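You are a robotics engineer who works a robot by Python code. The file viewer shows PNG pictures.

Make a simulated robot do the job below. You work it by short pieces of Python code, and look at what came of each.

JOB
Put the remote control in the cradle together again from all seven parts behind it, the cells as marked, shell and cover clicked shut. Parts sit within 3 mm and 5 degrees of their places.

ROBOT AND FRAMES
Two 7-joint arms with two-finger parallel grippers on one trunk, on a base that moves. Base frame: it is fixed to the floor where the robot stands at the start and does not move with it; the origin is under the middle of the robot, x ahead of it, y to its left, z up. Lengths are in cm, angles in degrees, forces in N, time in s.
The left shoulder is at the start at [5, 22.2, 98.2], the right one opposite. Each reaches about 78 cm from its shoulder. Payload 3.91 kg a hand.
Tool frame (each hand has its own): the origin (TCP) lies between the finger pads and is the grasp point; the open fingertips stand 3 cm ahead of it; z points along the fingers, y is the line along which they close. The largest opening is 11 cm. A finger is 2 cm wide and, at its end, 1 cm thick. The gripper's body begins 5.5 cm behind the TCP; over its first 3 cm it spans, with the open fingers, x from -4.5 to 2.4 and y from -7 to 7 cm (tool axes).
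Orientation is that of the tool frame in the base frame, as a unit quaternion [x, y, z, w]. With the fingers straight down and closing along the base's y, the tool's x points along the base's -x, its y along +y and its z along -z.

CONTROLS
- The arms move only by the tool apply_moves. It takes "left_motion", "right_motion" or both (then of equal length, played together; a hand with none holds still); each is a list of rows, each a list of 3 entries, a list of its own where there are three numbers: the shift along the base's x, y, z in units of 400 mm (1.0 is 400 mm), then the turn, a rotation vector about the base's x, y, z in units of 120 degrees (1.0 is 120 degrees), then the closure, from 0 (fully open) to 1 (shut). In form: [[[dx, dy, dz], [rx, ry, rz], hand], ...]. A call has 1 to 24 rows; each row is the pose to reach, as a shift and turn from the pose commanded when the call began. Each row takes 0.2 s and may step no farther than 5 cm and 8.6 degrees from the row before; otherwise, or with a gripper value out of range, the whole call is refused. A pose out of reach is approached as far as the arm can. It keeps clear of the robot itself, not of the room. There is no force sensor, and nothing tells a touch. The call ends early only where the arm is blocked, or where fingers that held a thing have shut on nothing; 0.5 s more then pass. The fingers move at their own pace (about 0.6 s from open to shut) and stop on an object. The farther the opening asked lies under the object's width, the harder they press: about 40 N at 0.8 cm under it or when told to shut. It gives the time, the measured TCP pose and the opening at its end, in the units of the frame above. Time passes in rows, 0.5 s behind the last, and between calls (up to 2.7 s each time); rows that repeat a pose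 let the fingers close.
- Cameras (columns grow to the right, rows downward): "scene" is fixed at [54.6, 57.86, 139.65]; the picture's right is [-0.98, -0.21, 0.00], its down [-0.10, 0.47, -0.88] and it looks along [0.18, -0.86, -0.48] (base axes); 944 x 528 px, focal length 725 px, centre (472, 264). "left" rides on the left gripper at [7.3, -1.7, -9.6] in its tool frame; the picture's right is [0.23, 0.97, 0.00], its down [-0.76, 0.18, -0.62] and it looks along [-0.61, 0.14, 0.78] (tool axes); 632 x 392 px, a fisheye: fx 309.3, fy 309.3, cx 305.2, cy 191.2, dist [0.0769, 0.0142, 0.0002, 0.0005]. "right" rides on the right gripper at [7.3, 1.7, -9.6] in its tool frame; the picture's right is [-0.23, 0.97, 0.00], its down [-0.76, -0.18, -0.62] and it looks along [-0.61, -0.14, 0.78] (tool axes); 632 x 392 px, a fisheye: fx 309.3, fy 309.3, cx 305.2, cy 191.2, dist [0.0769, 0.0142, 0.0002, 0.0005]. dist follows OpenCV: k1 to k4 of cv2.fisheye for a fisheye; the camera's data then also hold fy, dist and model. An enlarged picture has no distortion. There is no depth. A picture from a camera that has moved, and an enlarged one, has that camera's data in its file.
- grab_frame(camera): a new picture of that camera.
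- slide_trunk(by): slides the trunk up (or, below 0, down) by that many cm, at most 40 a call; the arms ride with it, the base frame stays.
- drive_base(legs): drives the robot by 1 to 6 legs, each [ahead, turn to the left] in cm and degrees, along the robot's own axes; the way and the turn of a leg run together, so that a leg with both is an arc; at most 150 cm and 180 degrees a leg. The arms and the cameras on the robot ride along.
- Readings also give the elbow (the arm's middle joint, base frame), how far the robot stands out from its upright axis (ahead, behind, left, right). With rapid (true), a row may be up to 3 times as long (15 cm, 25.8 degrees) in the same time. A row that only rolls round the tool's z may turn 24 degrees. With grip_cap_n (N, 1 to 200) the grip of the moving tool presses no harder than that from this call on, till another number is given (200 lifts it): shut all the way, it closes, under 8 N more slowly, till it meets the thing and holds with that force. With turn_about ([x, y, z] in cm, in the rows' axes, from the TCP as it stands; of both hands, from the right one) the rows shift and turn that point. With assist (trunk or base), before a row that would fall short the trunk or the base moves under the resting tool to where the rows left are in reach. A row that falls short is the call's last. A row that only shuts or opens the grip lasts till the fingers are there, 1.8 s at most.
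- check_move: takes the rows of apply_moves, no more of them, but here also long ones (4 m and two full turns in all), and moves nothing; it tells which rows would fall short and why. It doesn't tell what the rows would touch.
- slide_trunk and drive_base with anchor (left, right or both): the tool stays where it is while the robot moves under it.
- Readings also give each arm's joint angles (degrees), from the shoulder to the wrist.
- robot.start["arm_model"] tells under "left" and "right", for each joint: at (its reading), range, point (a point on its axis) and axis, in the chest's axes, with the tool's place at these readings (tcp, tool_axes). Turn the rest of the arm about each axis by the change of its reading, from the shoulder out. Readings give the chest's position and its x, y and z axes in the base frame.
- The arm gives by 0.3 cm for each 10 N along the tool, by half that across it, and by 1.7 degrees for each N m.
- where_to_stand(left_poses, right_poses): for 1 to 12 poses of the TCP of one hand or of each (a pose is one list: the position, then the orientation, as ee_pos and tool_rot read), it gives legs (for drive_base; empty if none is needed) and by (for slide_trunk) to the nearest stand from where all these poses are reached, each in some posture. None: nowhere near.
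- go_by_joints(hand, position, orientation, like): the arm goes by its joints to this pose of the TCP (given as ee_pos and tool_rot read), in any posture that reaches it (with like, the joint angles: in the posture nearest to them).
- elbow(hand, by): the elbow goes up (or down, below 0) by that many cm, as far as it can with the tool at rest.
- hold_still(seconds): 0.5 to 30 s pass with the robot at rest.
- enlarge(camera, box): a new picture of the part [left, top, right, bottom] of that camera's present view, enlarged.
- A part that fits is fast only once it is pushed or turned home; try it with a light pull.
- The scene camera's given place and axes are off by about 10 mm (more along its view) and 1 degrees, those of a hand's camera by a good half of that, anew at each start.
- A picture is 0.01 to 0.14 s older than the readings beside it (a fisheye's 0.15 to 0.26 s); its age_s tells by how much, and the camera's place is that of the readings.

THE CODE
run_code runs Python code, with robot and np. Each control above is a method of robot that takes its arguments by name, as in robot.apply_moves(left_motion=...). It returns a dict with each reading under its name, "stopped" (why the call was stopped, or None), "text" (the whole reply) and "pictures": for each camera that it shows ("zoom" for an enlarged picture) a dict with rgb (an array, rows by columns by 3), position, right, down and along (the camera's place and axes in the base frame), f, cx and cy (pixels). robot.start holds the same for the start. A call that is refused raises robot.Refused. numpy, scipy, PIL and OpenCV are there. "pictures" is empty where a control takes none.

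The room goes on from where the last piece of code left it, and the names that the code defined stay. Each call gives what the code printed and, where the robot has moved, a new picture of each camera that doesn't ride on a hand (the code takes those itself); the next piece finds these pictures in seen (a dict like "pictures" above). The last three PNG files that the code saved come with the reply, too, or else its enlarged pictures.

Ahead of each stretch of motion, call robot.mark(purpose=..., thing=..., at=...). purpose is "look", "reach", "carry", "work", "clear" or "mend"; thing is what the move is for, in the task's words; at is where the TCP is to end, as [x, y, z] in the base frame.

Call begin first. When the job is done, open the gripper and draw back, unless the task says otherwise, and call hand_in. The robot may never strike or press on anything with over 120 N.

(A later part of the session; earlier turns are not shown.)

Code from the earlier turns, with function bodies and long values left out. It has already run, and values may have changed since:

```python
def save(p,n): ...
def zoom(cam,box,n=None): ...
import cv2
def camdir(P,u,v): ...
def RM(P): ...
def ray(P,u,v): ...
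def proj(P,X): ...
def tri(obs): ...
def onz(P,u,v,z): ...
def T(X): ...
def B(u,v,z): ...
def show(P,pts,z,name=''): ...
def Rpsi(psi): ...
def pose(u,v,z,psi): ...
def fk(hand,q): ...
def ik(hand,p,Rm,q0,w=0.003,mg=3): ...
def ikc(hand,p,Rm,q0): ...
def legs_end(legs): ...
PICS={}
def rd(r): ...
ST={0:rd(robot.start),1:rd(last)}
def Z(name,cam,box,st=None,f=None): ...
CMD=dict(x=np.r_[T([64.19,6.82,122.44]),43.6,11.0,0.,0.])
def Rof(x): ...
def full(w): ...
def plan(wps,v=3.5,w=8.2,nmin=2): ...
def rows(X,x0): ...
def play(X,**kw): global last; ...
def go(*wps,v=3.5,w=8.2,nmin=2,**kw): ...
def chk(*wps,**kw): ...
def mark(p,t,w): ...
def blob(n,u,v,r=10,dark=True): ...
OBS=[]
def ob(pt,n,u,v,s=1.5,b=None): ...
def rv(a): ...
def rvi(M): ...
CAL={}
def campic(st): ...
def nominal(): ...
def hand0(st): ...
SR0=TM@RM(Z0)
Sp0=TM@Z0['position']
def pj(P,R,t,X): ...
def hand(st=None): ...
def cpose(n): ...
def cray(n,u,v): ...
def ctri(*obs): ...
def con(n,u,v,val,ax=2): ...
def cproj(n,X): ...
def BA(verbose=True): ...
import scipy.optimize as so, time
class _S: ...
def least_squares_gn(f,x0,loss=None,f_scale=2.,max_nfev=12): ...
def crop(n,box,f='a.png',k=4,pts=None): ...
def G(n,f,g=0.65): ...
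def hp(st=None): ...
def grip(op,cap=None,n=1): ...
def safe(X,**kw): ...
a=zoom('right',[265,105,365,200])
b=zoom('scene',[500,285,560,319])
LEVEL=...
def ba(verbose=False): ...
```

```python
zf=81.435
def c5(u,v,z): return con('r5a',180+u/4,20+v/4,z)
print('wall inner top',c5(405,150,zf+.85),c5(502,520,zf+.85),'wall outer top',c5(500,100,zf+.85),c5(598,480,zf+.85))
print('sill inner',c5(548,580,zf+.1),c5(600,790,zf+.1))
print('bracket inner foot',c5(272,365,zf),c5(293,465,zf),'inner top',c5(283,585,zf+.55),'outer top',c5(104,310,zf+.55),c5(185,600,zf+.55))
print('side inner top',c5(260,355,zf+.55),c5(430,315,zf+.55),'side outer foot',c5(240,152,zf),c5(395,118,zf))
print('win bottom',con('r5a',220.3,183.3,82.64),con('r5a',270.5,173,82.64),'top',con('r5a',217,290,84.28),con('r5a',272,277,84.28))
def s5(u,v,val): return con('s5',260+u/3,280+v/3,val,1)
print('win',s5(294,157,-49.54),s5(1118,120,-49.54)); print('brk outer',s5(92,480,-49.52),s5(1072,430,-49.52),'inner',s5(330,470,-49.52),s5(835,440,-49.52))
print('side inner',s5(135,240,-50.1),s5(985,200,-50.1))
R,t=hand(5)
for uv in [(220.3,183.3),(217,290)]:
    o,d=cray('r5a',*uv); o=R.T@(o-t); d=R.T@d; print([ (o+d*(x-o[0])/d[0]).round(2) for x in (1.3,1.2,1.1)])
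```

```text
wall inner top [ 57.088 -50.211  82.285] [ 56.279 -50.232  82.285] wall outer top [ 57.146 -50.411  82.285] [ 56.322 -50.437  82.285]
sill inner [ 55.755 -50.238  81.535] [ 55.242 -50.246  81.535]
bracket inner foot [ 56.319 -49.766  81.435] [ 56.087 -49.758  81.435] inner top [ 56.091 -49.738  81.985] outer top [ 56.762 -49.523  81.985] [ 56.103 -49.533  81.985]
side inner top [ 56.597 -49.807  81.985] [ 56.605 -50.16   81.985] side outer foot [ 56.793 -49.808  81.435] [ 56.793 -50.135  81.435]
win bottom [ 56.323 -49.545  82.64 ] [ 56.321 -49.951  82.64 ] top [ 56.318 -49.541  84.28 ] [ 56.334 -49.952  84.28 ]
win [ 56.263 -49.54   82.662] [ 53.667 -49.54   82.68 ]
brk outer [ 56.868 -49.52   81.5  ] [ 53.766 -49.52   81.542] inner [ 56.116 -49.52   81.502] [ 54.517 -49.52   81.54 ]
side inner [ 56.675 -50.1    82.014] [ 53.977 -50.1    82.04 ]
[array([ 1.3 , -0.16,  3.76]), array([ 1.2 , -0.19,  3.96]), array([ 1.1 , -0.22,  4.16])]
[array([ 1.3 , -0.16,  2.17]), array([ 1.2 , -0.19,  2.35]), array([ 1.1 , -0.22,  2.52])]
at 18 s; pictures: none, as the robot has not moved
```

```python
def rel(du=0,dv=0,dz=0,dpsi=0):
    x=CMD['x'].copy(); x[:4]+=[du,dv,dz,dpsi]; return x
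go(rel(.35,-.24,-.22))
Z('r6a','right',[265,105,365,200]);G('r6a','a.png')
Z('s6','scene',[500,285,560,319])
Z('r6b','right',[130,110,300,240])
crop('r6a',(160,50,360,250),'a.png',k=4);crop('s6',(260,280,680,460),'b.png',k=3)
```

```text
st 6 n 2 cmd [  55.66  -50.19   86.63 -162.2     0.      0.      0.  ] 
   err [-0.   -0.07  0.02] rot [-0.11  0.02  0.03] op 0.32 q [ 20.9 137.  -74.8 109.8 -47.8  43.8 -12.8] elbow [ 36. -44. 126.] chest z 106.22 t 18.3
at 18 s; pictures: scene, a.png, b.png
```

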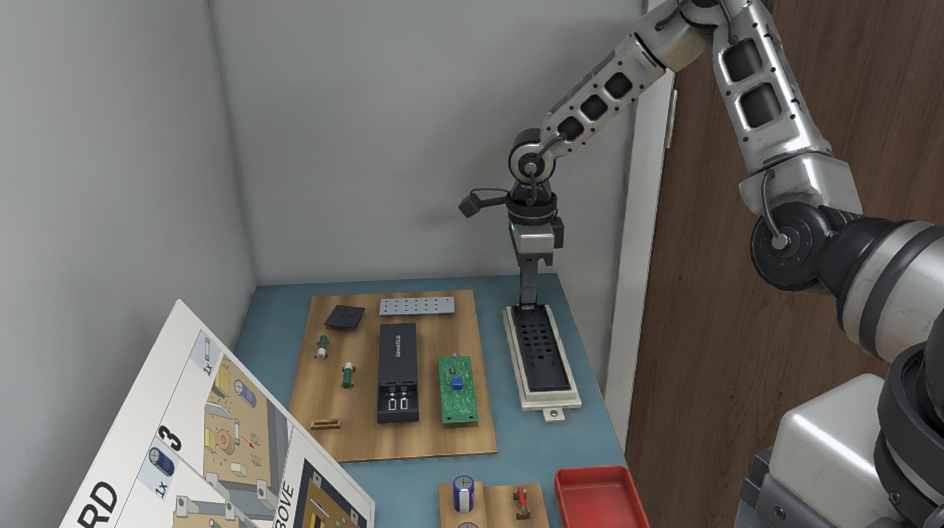

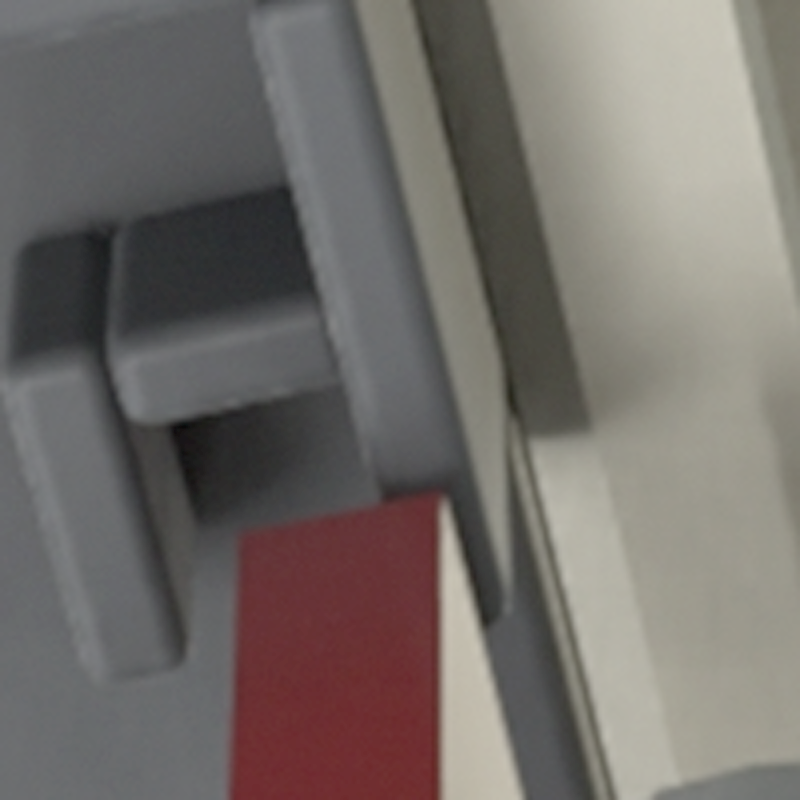

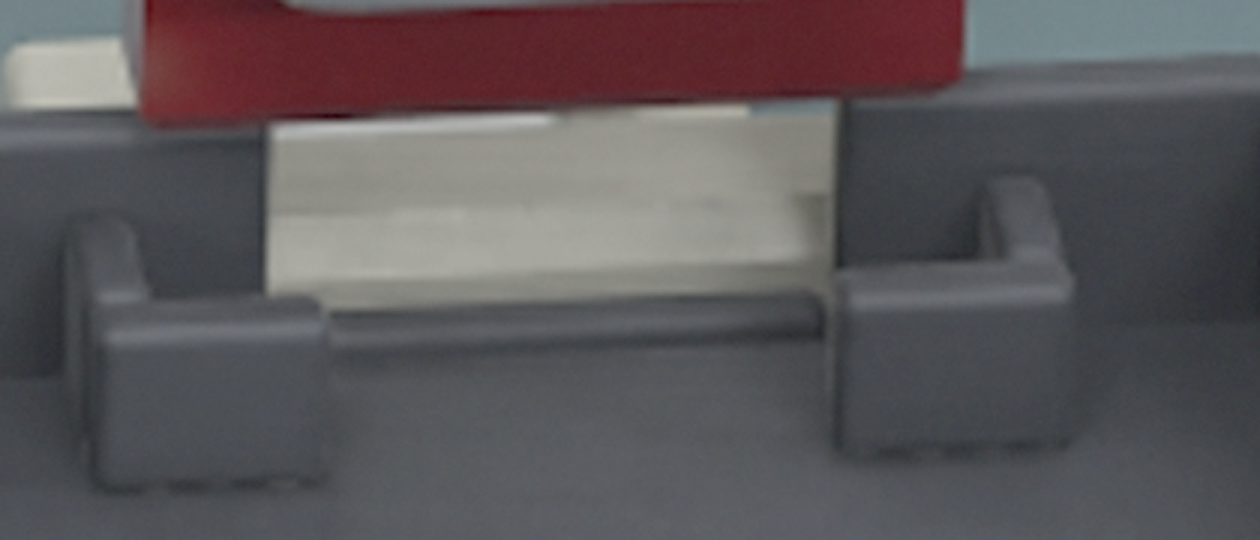

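```python
def gray(n):
    g=PICS[n]['rgb'].astype(np.float32).mean(2); return g
def track(n1,n2,pts=None,r=30,s=70):
    g1,g2=gray(n1),gray(n2)
    for o in [o for o in OBS if o[1]==n1 and isinstance(o[0],str) and (pts is None or o[0] in pts)]:
        u,v=int(o[2]),int(o[3])
        if min(u,v)<r or u+r>=g1.shape[1] or v+r>=g1.shape[0]: continue
        t=g1[v-r:v+r,u-r:u+r]; pu,pv=cproj(n2,CAL['X'][o[0]]).astype(int)
        x0,y0=max(pu-s,0),max(pv-s,0); a=g2[y0:pv+s,x0:pu+s]
        if min(a.shape)<2*r+4: continue
        m=cv2.matchTemplate(a,t,cv2.TM_CCOEFF_NORMED); j,i=np.unravel_index(m.argmax(),m.shape)
        if m.max()<0.85 or i in(0,m.shape[1]-1) or j in (0,m.shape[0]-1): continue
        di=.5*(m[j,i-1]-m[j,i+1])/(m[j,i-1]-2*m[j,i]+m[j,i+1]); dj=.5*(m[j-1,i]-m[j+1,i])/(m[j-1,i]-2*m[j,i]+m[j+1,i])
        OBS.append((o[0],n2,x0+i+di+r+o[2]-u,y0+j+dj+r+o[3]-v,o[4]))
track('r5b','r6b')
ob('brk','r6a',160+3/4,50+378/4,2.5);ob('brk2','r6a',160+90/4,50+682/4,2.5)
ob('w6b','r6a',220.3,183.5);ob('w6b','s6',260+142/3,280+129/3)
ba(['w5b','w6b','brk']);hp(5);hp(6)
def c6(u,v,z): return con('r6a',160+u/4,50+v/4,z)
zf=CAL['X']['h0'][2]; zb=CAL['X']['w6b'][2]; vb=CAL['X']['w6b'][1]
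print('wall inner top',c6(293,200,zf+.85),c6(372,470,zf+.85),'bracket inner',c6(186,655,zf+.55),c6(174,430,zf))
print('win',c6(241,534,zb),c6(441,493,zb))
print('scene win',s5(142,129,vb),s5(962,90,vb))
for st in (5,6): print(st,T(campic(st)['position']),T(ST[st]['p']))
```

```text
rms 0.5 g [ 0.203 -0.081 -0.014  0.346 -0.213  1.309  0.709 -0.066  0.128 -0.037 -0.242  0.205  0.967  0.078  2.999]
bad [('w5b', 'r5a', [0.9, 3.6]), ('w5b', 's5', [-4.9, 1.6])]
0 [ 0.008 -0.095  0.049 -0.01  -0.011 -0.046]
1 [-0.073  0.035 -0.005 -0.039  0.008 -0.059]
2 [ 0.065 -0.069 -0.152 -0.148 -0.113 -0.045]
3 [-0.003 -0.045 -0.031  0.014  0.056  0.044]
5 [ 0.102  0.117  0.27   0.047 -0.229 -0.128]
6 [-0.102  0.062 -0.066 -0.018  0.074  0.125]
w5b [ 56.33 -49.57  82.68]; w6b [ 56.69 -50.01  82.56]; brk [ 56.86 -49.56  82.07]; 
hand [ 55.271 -49.803  86.869] tip [ 55.282 -49.803  83.869] minus cmd [-0.039  0.147  0.019] rot err [ 0.   -0.21 -0.08]

hand [ 55.483 -50.201  86.509] tip [ 55.481 -50.209  83.509] minus cmd [-0.177 -0.011 -0.121] rot err [-0.15  0.04  0.14]
wall inner top [ 57.226 -50.236  82.319] [ 56.637 -50.259  82.319] bracket inner [ 56.165 -49.765  82.019] [ 56.393 -49.785  81.469]
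win [ 56.678 -50.007  82.557] [ 56.678 -50.404  82.557]
scene win [ 56.715 -50.006  82.546] [ 54.121 -50.006  82.572]
5 [ 62.445 -51.562  96.12 ] [ 55.075 -49.908  86.63 ]
6 [ 62.763 -51.89   96.08 ] [ 55.658 -50.256  86.65 ]
at 18 s; pictures: none, as the robot has not moved
```

```python
go(rel(-.06,.19,-.1))
def winlook(k):
    Z(f'r{k}a','right',[265,105,365,200]);Z(f's{k}','scene',[500,285,560,319]);Z(f'r{k}b','right',[130,110,300,240])
    crop(f'r{k}a',(160,50,360,250),'a.png',k=4);crop(f's{k}',(260,280,680,460),'b.png',k=3)
    track('r5b',f'r{k}b'); ba(); hp(); print(T(campic(max(ST))['position']))
winlook(7)
```

```text
st 7 n 2 cmd [  55.6   -50.     86.53 -162.2     0.      0.      0.  ] 
   err [-0.2   0.03 -0.01] rot [-0.11  0.02  0.03] op 0.32 q [ 20.8 137.1 -74.8 110.3 -48.   43.3 -12.4] elbow [ 36. -44. 126.] chest z 106.22 t 18.9
rms 0.49 g [ 0.219 -0.114 -0.032  0.35  -0.208  1.296  0.685 -0.06   0.138 -0.04  -0.246  0.201  0.967  0.076  2.999]
bad [('w5b', 'r5a', [0.9, 3.6]), ('w5b', 's5', [-4.9, 1.6])]
1 [-0.076  0.029 -0.011 -0.033  0.012 -0.072]
2 [ 0.061 -0.042 -0.145 -0.141 -0.106 -0.06 ]
3 [-0.004 -0.025 -0.014  0.022  0.063  0.025]
5 [ 0.112  0.166  0.284  0.051 -0.228 -0.145]
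6 [-0.093  0.111 -0.053 -0.01   0.075  0.107]
7 [-0.014 -0.146 -0.03  -0.014 -0.003  0.048]

hand [ 55.477 -50.084  86.504] tip [ 55.479 -50.088  83.504] minus cmd [-0.123 -0.084 -0.026] rot err [-0.09 -0.04  0.02]
[ 62.771 -51.558  96.09 ]
at 19 s; pictures: scene, a.png, b.png
```

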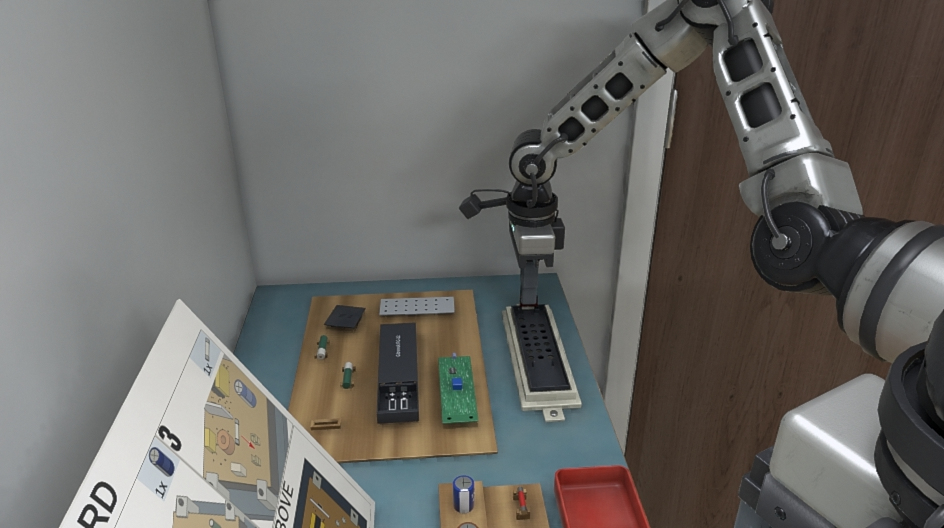

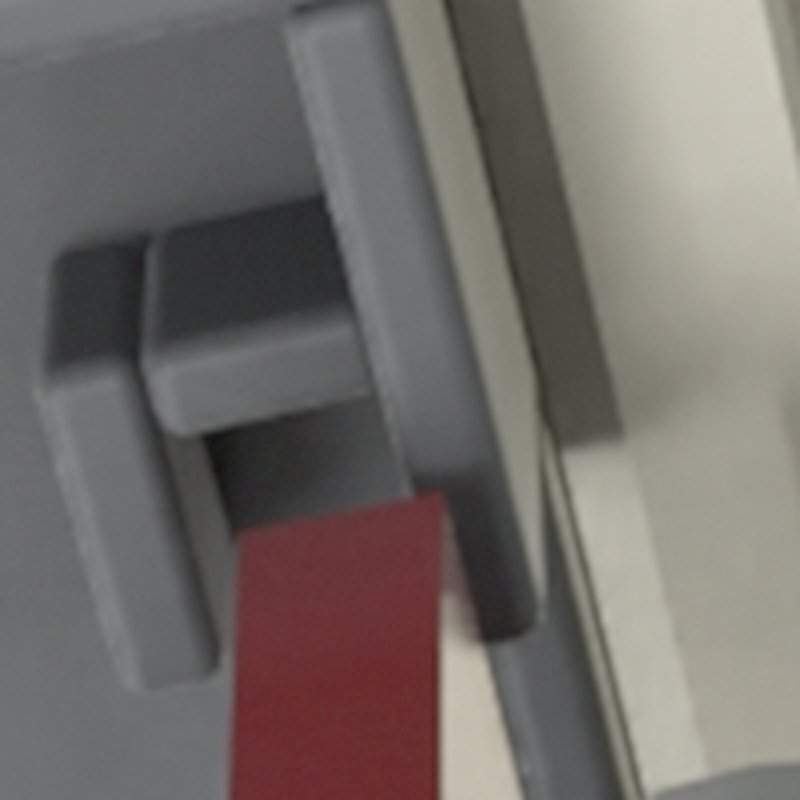

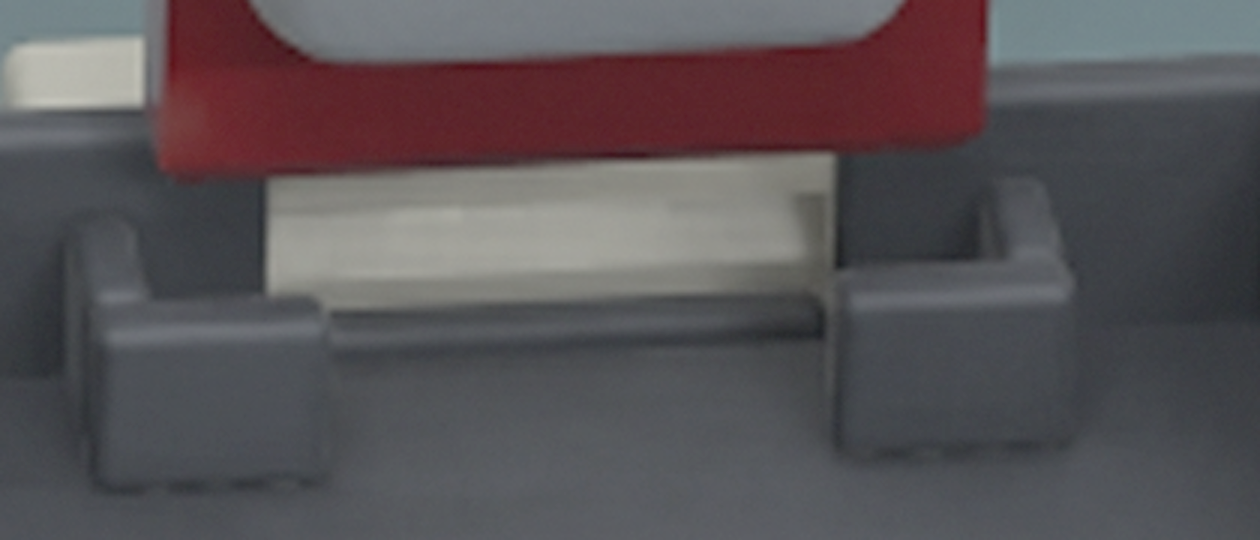

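```python
play([rel(0,.12,-.02),rel(0,.13,-.12),rel(0,.13,-.25)])
winlook(8)
```

```text
st 8 n 3 cmd [  55.6   -49.87   86.28 -162.2     0.      0.      0.  ] 
   err [-0.19 -0.05 -0.06] rot [-0.11  0.02  0.03] op 0.32 q [ 20.5 136.7 -74.8 110.5 -48.2  42.8 -12.1] elbow [ 36. -44. 125.] chest z 106.22 t 19.8
rms 0.47 g [ 0.224 -0.121 -0.039  0.354 -0.209  1.293  0.673 -0.052  0.142 -0.041 -0.247  0.196  0.967  0.076  2.999]
bad [('w5b', 'r5a', [0.9, 3.6]), ('w5b', 's5', [-4.9, 1.6])]
2 [ 0.058 -0.032 -0.15  -0.138 -0.107 -0.066]
3 [ 0.003 -0.017 -0.017  0.025  0.062  0.02 ]
5 [ 0.119  0.18   0.275  0.052 -0.229 -0.151]
6 [-0.086  0.126 -0.061 -0.012  0.075  0.102]
7 [-0.007 -0.131 -0.038 -0.017 -0.003  0.043]
8 [-0.019 -0.041  0.034  0.016  0.003  0.024]

hand [ 55.445 -49.916  86.268] tip [ 55.445 -49.918  83.268] minus cmd [-0.155 -0.046 -0.012] rot err [-0.04 -0.01 -0.01]
[ 62.741 -51.486  95.79 ]
at 20 s; pictures: scene, a.png, b.png
```

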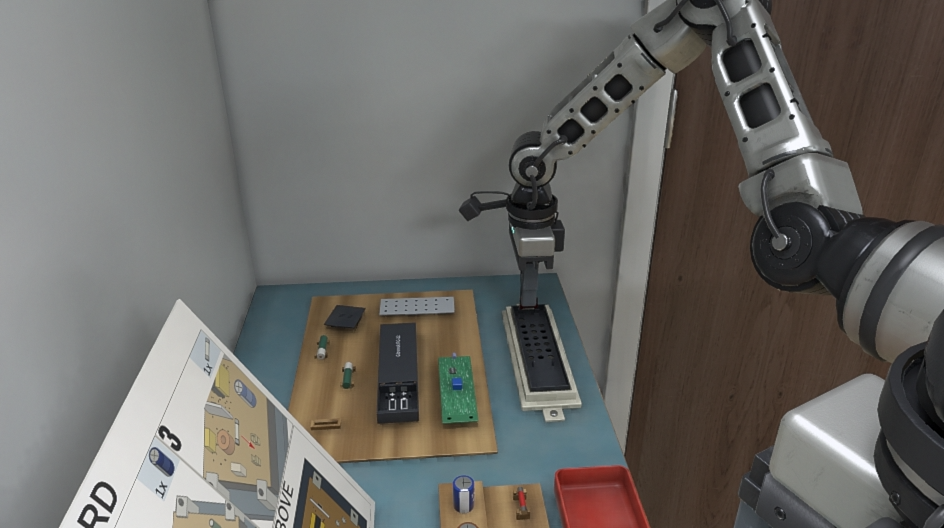

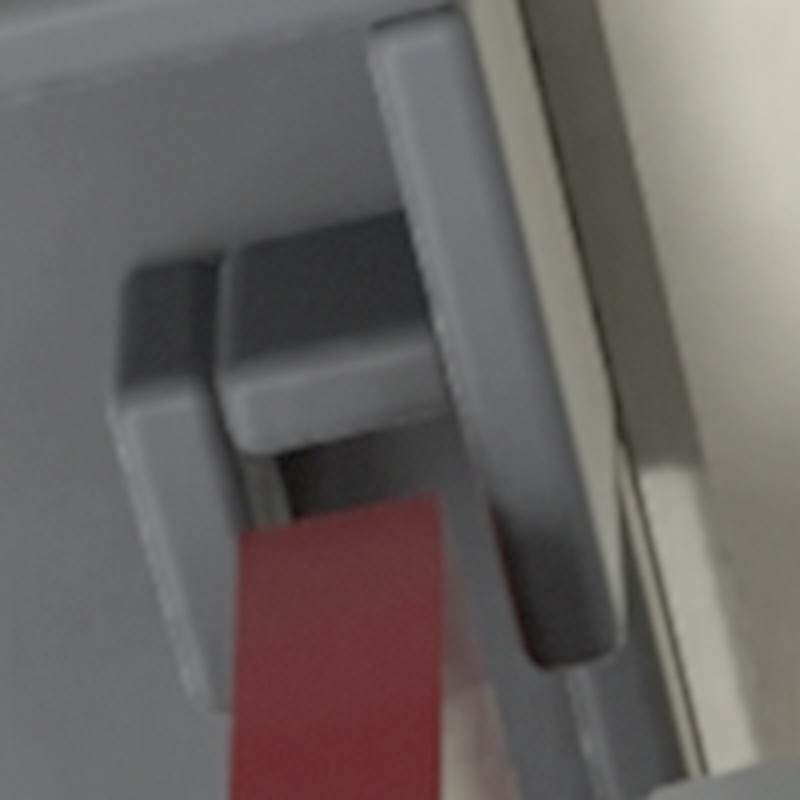

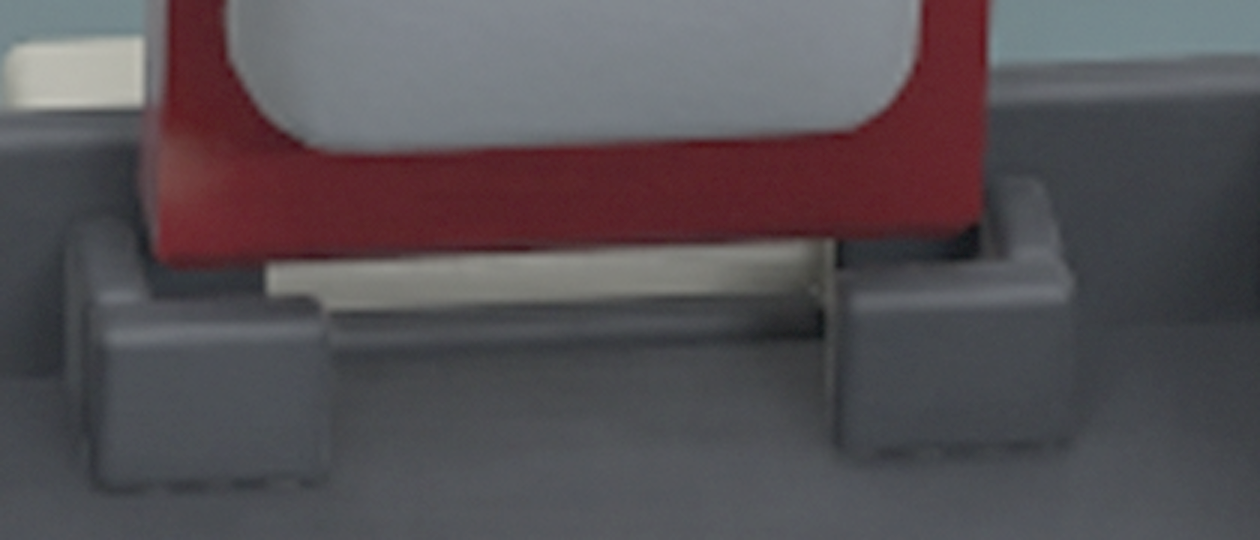

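```python
play([rel(0,-.11,-.03),rel(0,-.11,-.2),rel(0,-.1,-.45),rel(0,-.09,-.7)])
winlook(9)
G('s9','c.png')
```

```text
st 9 n 4 cmd [  55.6   -49.96   85.58 -162.2     0.      0.      0.  ] 
   err [-0.14 -0.11 -0.02] rot [0.   0.   0.03] op 0.32 q [ 20.3 135.7 -75.2 110.  -48.5  42.1 -12. ] elbow [ 36. -44. 125.] chest z 106.22 t 20.9
rms 0.46 g [ 0.221 -0.113 -0.04   0.356 -0.213  1.297  0.666 -0.049  0.143 -0.037 -0.242  0.198  0.967  0.077  2.999]
bad [('w5b', 'r5a', [0.9, 3.6]), ('w5b', 's5', [-4.9, 1.6])]
3 [ 0.017 -0.021 -0.03   0.024  0.057  0.028]
5 [ 0.128  0.167  0.257  0.052 -0.23  -0.149]
6 [-0.076  0.113 -0.078 -0.016  0.074  0.106]
7 [ 0.003 -0.144 -0.055 -0.021 -0.005  0.047]
8 [-0.009 -0.054  0.017  0.011  0.001  0.028]
9 [-0.045  0.054  0.082  0.021  0.007 -0.014]

hand [ 55.469 -50.     85.666] tip [ 55.466 -50.002  82.666] minus cmd [-0.131 -0.04   0.086] rot err [-0.02  0.06  0.06]
[ 62.811 -51.664  95.14 ]
at 21 s; pictures: scene, a.png, b.png, c.png
```

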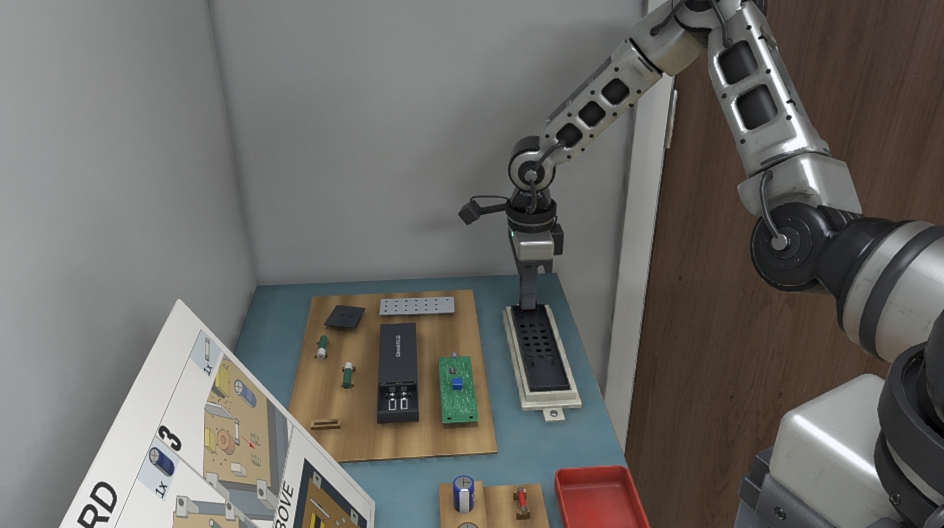

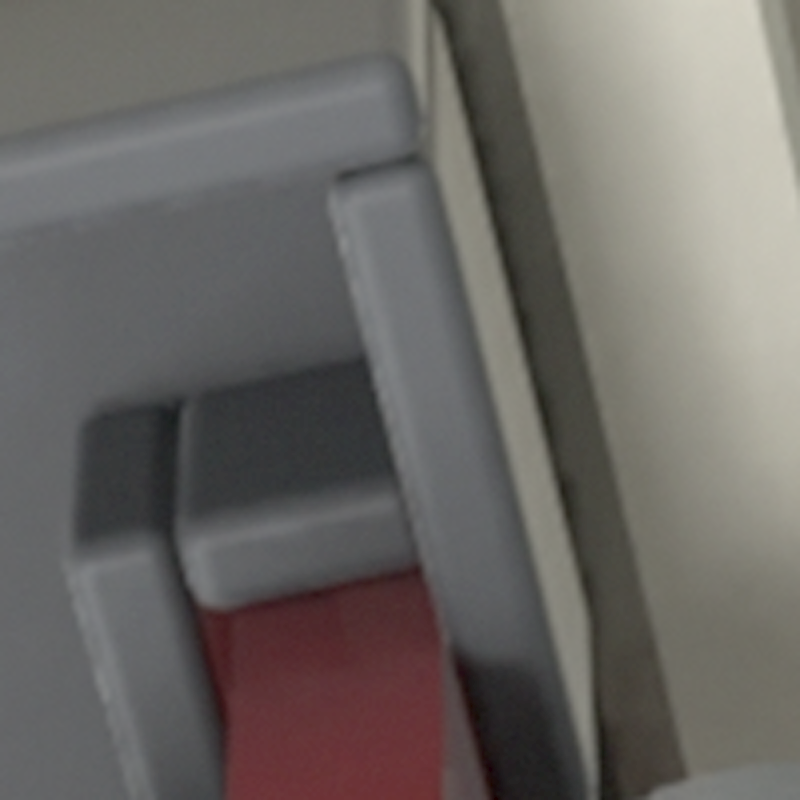

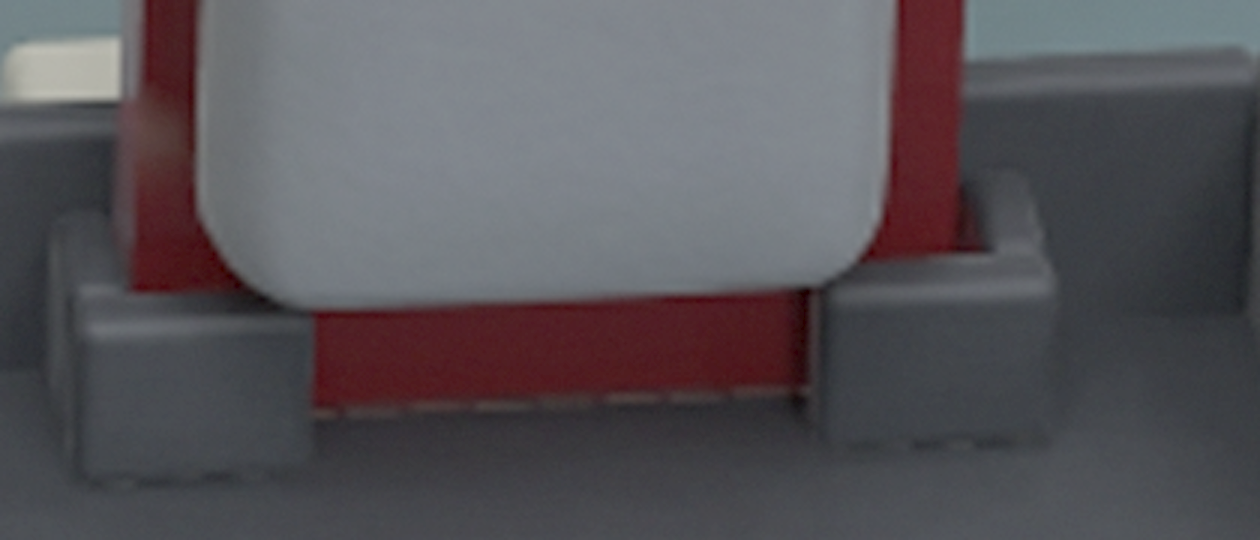

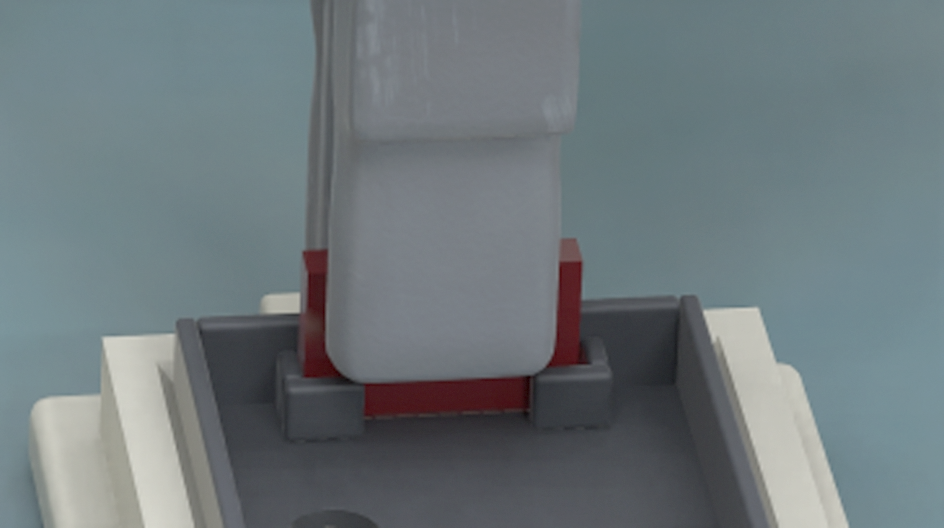

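```python
OBS[:]=[o for o in OBS if o[1]!='r9b']
mark('clear','red window',(55.6,-49.96,87.5))
x=CMD['x'].copy(); x[4]=1.6
x1=x.copy(); x1[2]+=0.7; x1[4]=2.0
play([x,x1])
mark('reach','key mat',(71.65,-53.8,83.55))
safe(plan([(56.3,-50.1,88,-162.2,3),(68.5,-53.2,87.6,-163.2,6),(71.7,-53.8,84.9,-163.35,6)],v=3))
R10=robot.grab_frame(camera='right')['pictures']['right']
Z('r10a','right',[215,10,425,290]);G('r10a','a.png')
Z('s10','scene',[372,280,462,331]);G('s10','b.png')
Z('s10w','scene',[500,285,560,319]);G('s10w','c.png')
```

```text
st 10 n 2 cmd [  55.6   -49.96   86.28 -162.2     2.      0.      0.  ] 
   err [ 0.05 -0.17  0.12] rot [-0.11  0.02  0.03] op 2.0 q [ 20.6 136.6 -74.7 109.9 -48.   43.3 -12.4] elbow [ 36. -44. 125.] chest z 106.22 t 22.1
st 11 n 8 cmd [  71.7   -53.8    84.9  -163.35    6.      0.      0.  ] 
   err [-0.01  0.04 -0.06] rot [ 0.15  0.21 -0.21] op 5.91 q [ -1.1 109.4 -38.7  66.2 -52.8  65.5 -11.9] elbow [ 46. -47. 115.] chest z 106.22 t 24.4
at 24 s; pictures: scene, a.png, b.png, c.png
```

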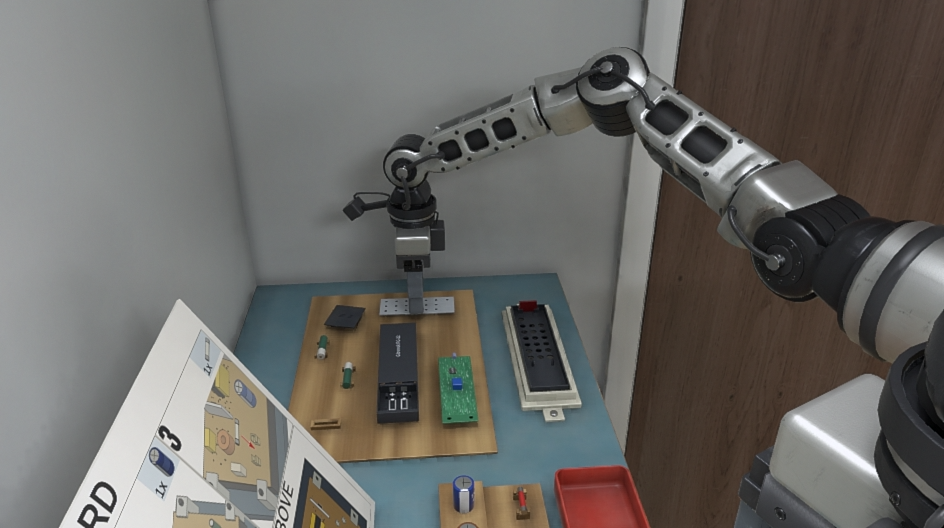

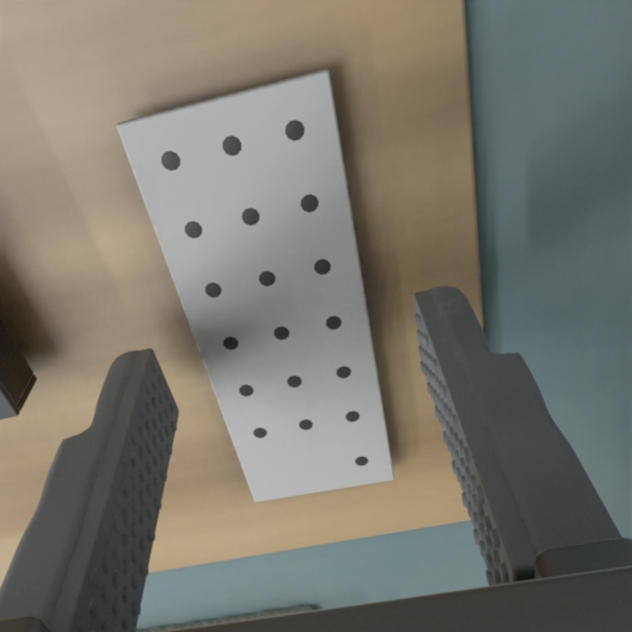

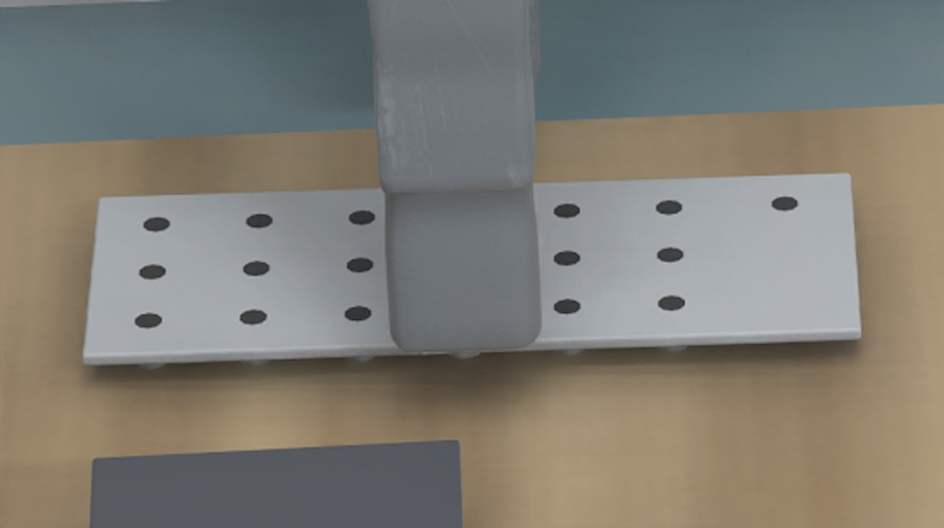

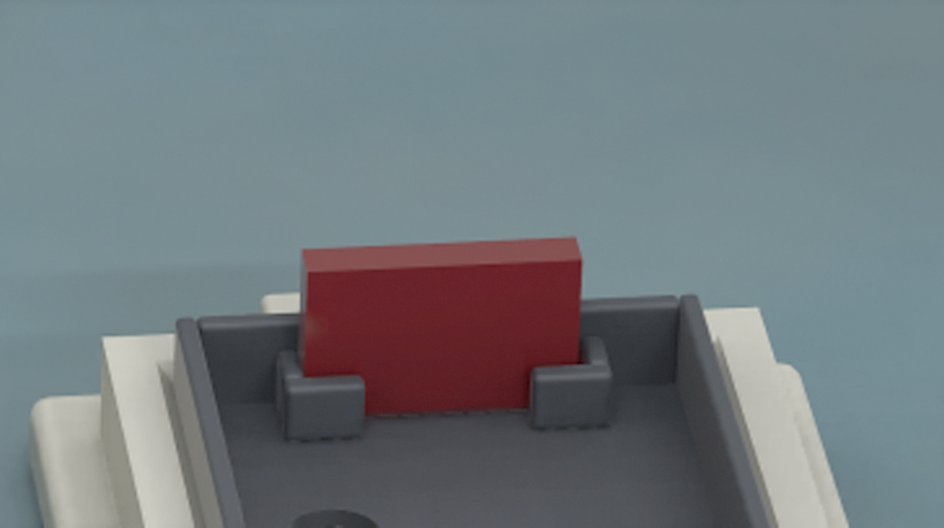

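```python
ob('m0','r10a',362,461,b=10);ob('m1a','r10a',353,416,b=11);ob('m1c','r10a',260,433,b=11);ob('m4c','r10a',213,290,b=13);ob('m6a','r10a',295,130,b=15);ob('m6c','r10a',171,161,b=15)
ba(['m0','m1a','m1c','m6a','m6c','tc1','h0','h5b']);hp()
zm=CAL['X']['m0'][2]
for uv in [(118,126),(329,72),(392,480),(254,502)]: print(con('r10a',*uv,zm-.02))
Z('s10b','scene',[376,305,426,325]);G('s10b','a.png')
Z('r10b','right',[235,35,365,110]);G('r10b','b.png')
Z('r10c','right',[0,0,260,250]);G('r10c','c.png')
```

```text
rms 0.47 g [ 0.251 -0.147 -0.071  0.349 -0.215  1.259  0.657 -0.059  0.162 -0.038 -0.234  0.203  0.966  0.074  2.999]
bad [('w5b', 'r5a', [0.9, 3.6]), ('w5b', 's5', [-4.9, 1.6])]
3 [-0.003 -0.02   0.002  0.03   0.074 -0.028]
5 [ 0.115  0.201  0.289  0.05  -0.231 -0.164]
6 [-0.09   0.147 -0.048 -0.011  0.073  0.087]
7 [-0.01  -0.11  -0.025 -0.013 -0.003  0.032]
8 [-0.022 -0.02   0.047  0.02   0.003  0.013]
11 [ 0.021 -0.081 -0.053  0.004 -0.048  0.238]
m0 [ 67.1  -54.99  80.94]; m1a [ 68.8  -55.01  80.94]; m1c [ 68.83 -52.41  80.94]; m6a [ 76.31 -55.11  80.94]; m6c [ 76.34 -52.5   80.94]; tc1 [ 62.99 -58.81  80.24]; h0 [ 56.62 -47.89  81.49]; h5b [ 55.22 -40.21  81.5 ]; 
hand [ 71.732 -53.891  84.876] tip [ 71.72  -53.887  81.876] minus cmd [ 0.032 -0.091 -0.024] rot err [0.08 0.23 0.19]
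[ 77.221 -51.71   80.921]
[ 77.159 -55.966  80.921]
[ 66.098 -55.74   80.921]
[ 66.166 -51.498  80.921]
at 24 s; pictures: a.png, b.png, c.png
```

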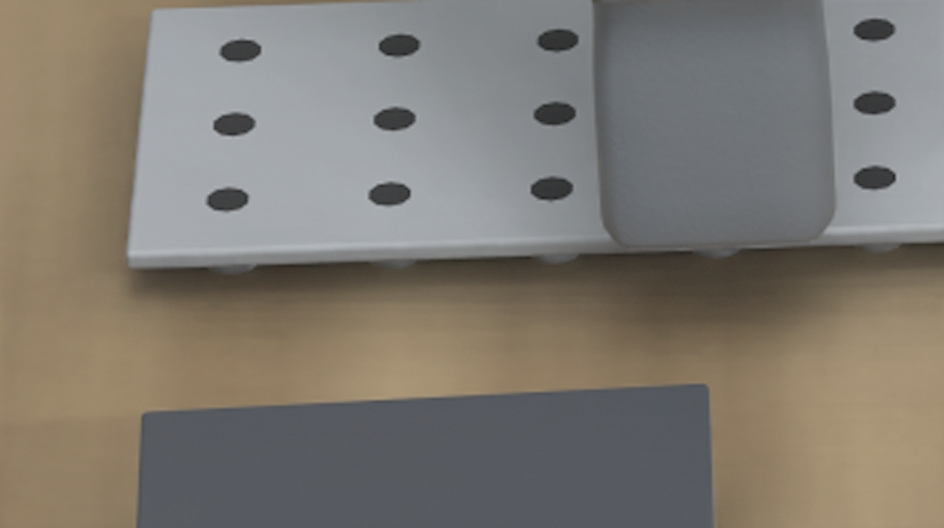

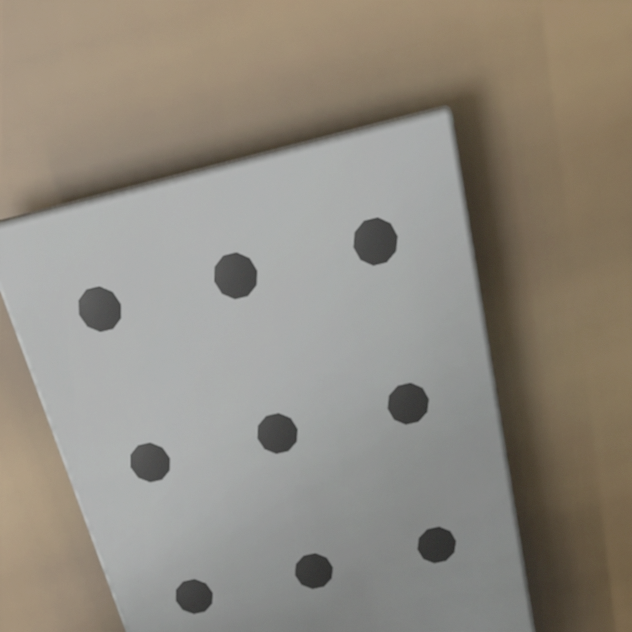

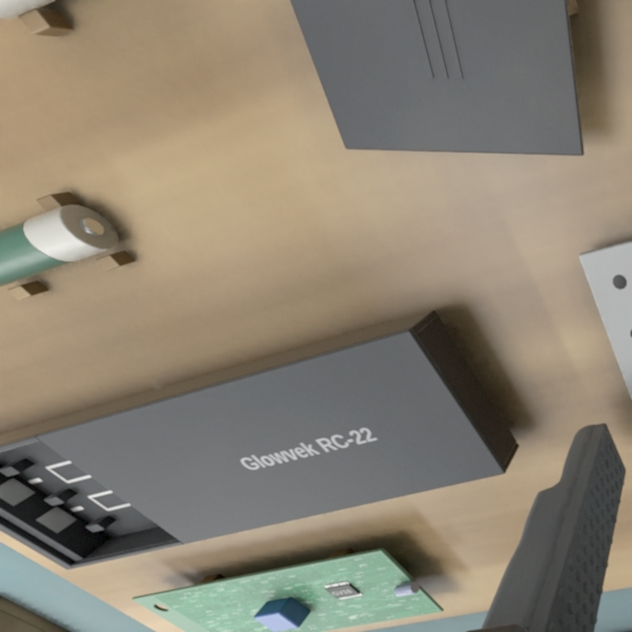

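```python
w=rel(-.02,.13,-1.27,-.45); w[4]=5.2
X=plan([w],v=.8); x=X[-1].copy(); x[4]=0
play(list(X)+[X[-1],x],grip_cap_n=12)
Z('r12a','right',[215,10,425,290]);G('r12a','a.png')
Z('s12','scene',[372,280,462,331]);G('s12','b.png')
Z('r12b','right',[240,115,380,215]);G('r12b','c.png')
```

```text
st 12 n 5 cmd [  71.68  -53.67   83.63 -163.8     0.      0.      0.  ] 
   err [ 0.04 -0.06  0.07] rot [ 0.15  0.21 -0.22] op 4.23 q [ -1.8 108.4 -38.7  66.7 -53.4  64.  -10.8] elbow [ 46. -46. 114.] chest z 106.22 t 26.4
at 26 s; pictures: scene, a.png, b.png, c.png
```

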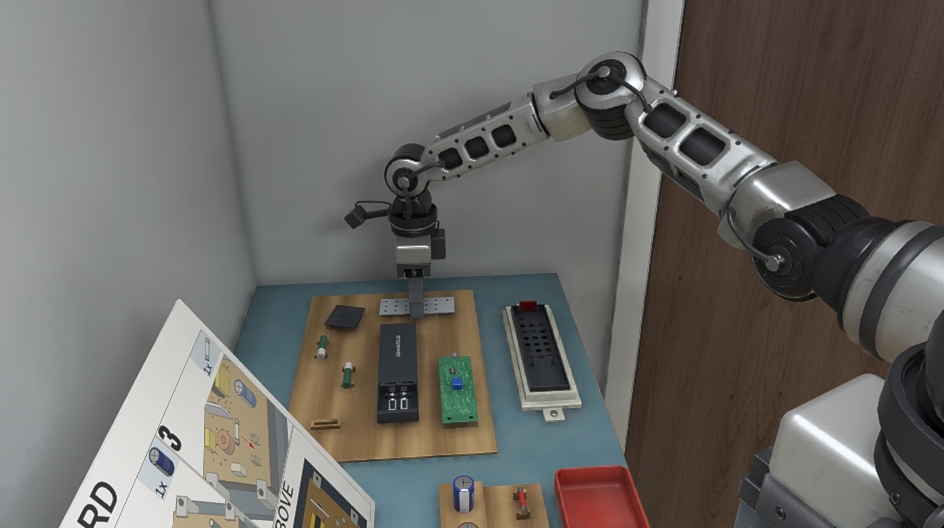

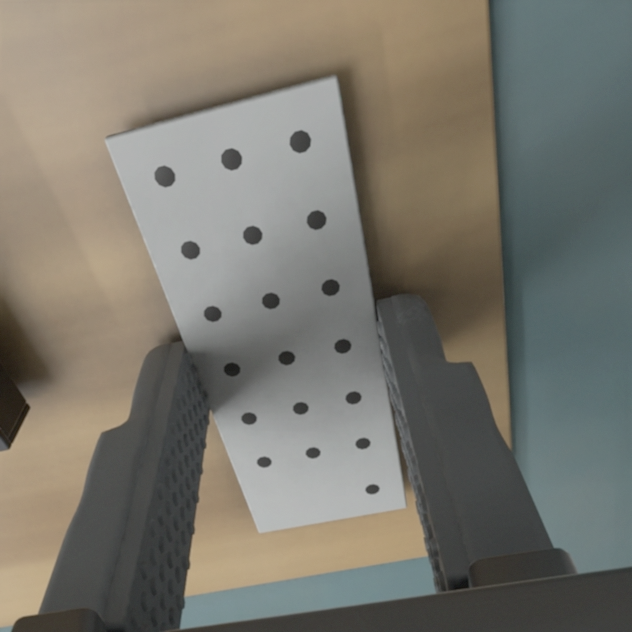

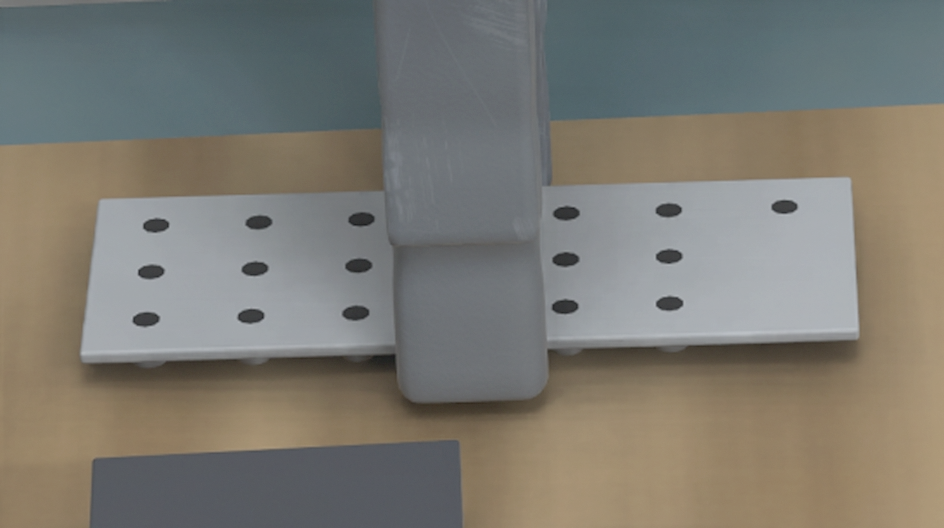

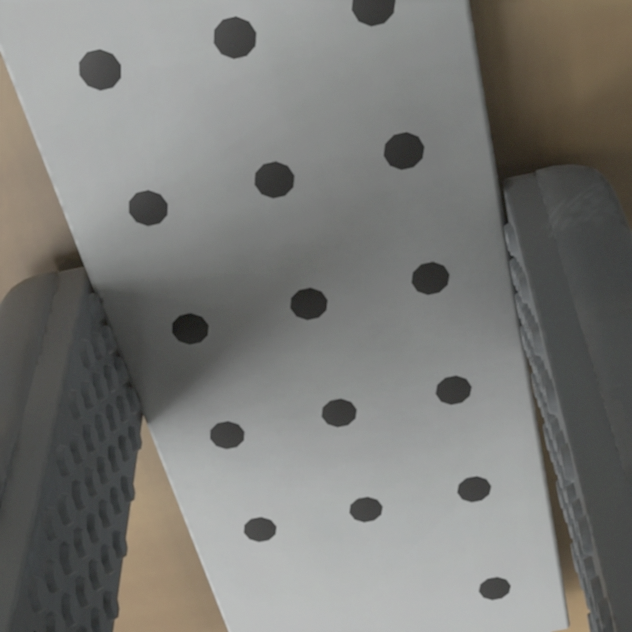

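```python
KEYS=np.array([[1.3,-1.7,0]]+[[x,1.5*i,0] for i in range(6) for x in (1.3,0,-1.3)])
def body(p,L): return p[:3]+np.array(L)@(rv([p[3],p[4],0])@rv([0,0,p[5]])).T
def fitbody(obs,p0,free=(0,1,2,3,4,5)):
    p0=np.array(p0,float); free=list(free); C={n:cpose(n) for n in {o[0] for o in obs}}
    def P_(x): p=p0.copy(); p[free]=x; return p
    def f(x): p=P_(x); return np.ravel([pj(PICS[n],*C[n],body(p,L))-[u,v] for n,L,u,v in obs])
    s=so.least_squares(f,p0[free],loss='soft_l1',f_scale=1.5); return P_(s.x),np.sqrt((s.fun**2).mean()).round(2)
def fitmat(ns,p0,skip={}):
    p=np.array(p0,float)
    for it in range(2):
        obs=[]
        for n in ns:
            for i,L in enumerate(KEYS):
                if i in skip.get(n,()): continue
                q=cproj(n,body(p,L)); r=int(np.linalg.norm(cproj(n,body(p,L+[.36,0,0]))-q)); r=max(r,int(np.linalg.norm(cproj(n,body(p,L+[0,.36,0]))-q)))
                h,w=PICS[n]['rgb'].shape[:2]
                if r<q[0]<w-r and r<q[1]<h-r: obs.append((n,L,*blob(n,*q,r)))
        p,e=fitbody(obs,p)
    return p,e
def inhand(p,st):
    R,t=hand(st); M=R.T@rv([p[3],p[4],0])@rv([0,0,p[5]]); return R.T@(p[:3]-t),M
def fromhand(tM,st):
    R,t=hand(st); M=R@tM[1]; yaw=np.degrees(np.arctan2(M[1,0]-M[0,1],M[0,0]+M[1,1])); a=rvi(M@rv([0,0,-yaw])); return np.r_[t+R@tM[0],a[:2],yaw]
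print(fitmat(['r10a'],[68.81,-53.71,80.94,0,0,-90.8]))
pm,e=fitmat(['r12a'],[68.81,-53.71,80.94,0,0,-90.8]);print(pm,e); MH=inhand(pm,12);print(MH)
mark('carry','key mat',(55.3,-43.4,85.5))
safe(plan([(71.68,-53.67,85.6,-163.8),(69,-52,88.4,-150),(57,-44,88.4,-82),(55.35,-43.35,87.1,-72.1),(55.35,-43.35,86.2,-72.1)],v=2.5,w=7.5))
Z('r13a','right',[215,10,425,290]);G('r13a','a.png')
Z('s13','scene',[490,290,590,400]);G('s13','b.png')
Z('s13b','scene',[495,295,575,360]);G('s13b','c.png')
```

```text
(array([ 68.831, -53.709,  80.96 ,  -0.019,   0.009, -90.783]), np.float64(0.05))
[ 68.899 -53.521  81.085   0.937  -0.084 -91.173] 0.11
(array([-2.791,  0.006,  2.623]), array([[ 0.001,  1.   , -0.004],
       [ 1.   , -0.001,  0.014],
       [ 0.014, -0.004, -1.   ]]))
st 13 n 15 cmd [ 55.35 -43.35  86.2  -72.1    0.     0.     0.  ] 
   err [0.06 0.07 0.14] rot [-0.21  0.28 -0.08] op 4.21 q [ 32.9 134.5 -70.3 121.9 -67.3  50.9 -78. ] elbow [ 33. -46. 123.] chest z 106.22 t 29.9
at 30 s; pictures: scene, a.png, b.png, c.png
```

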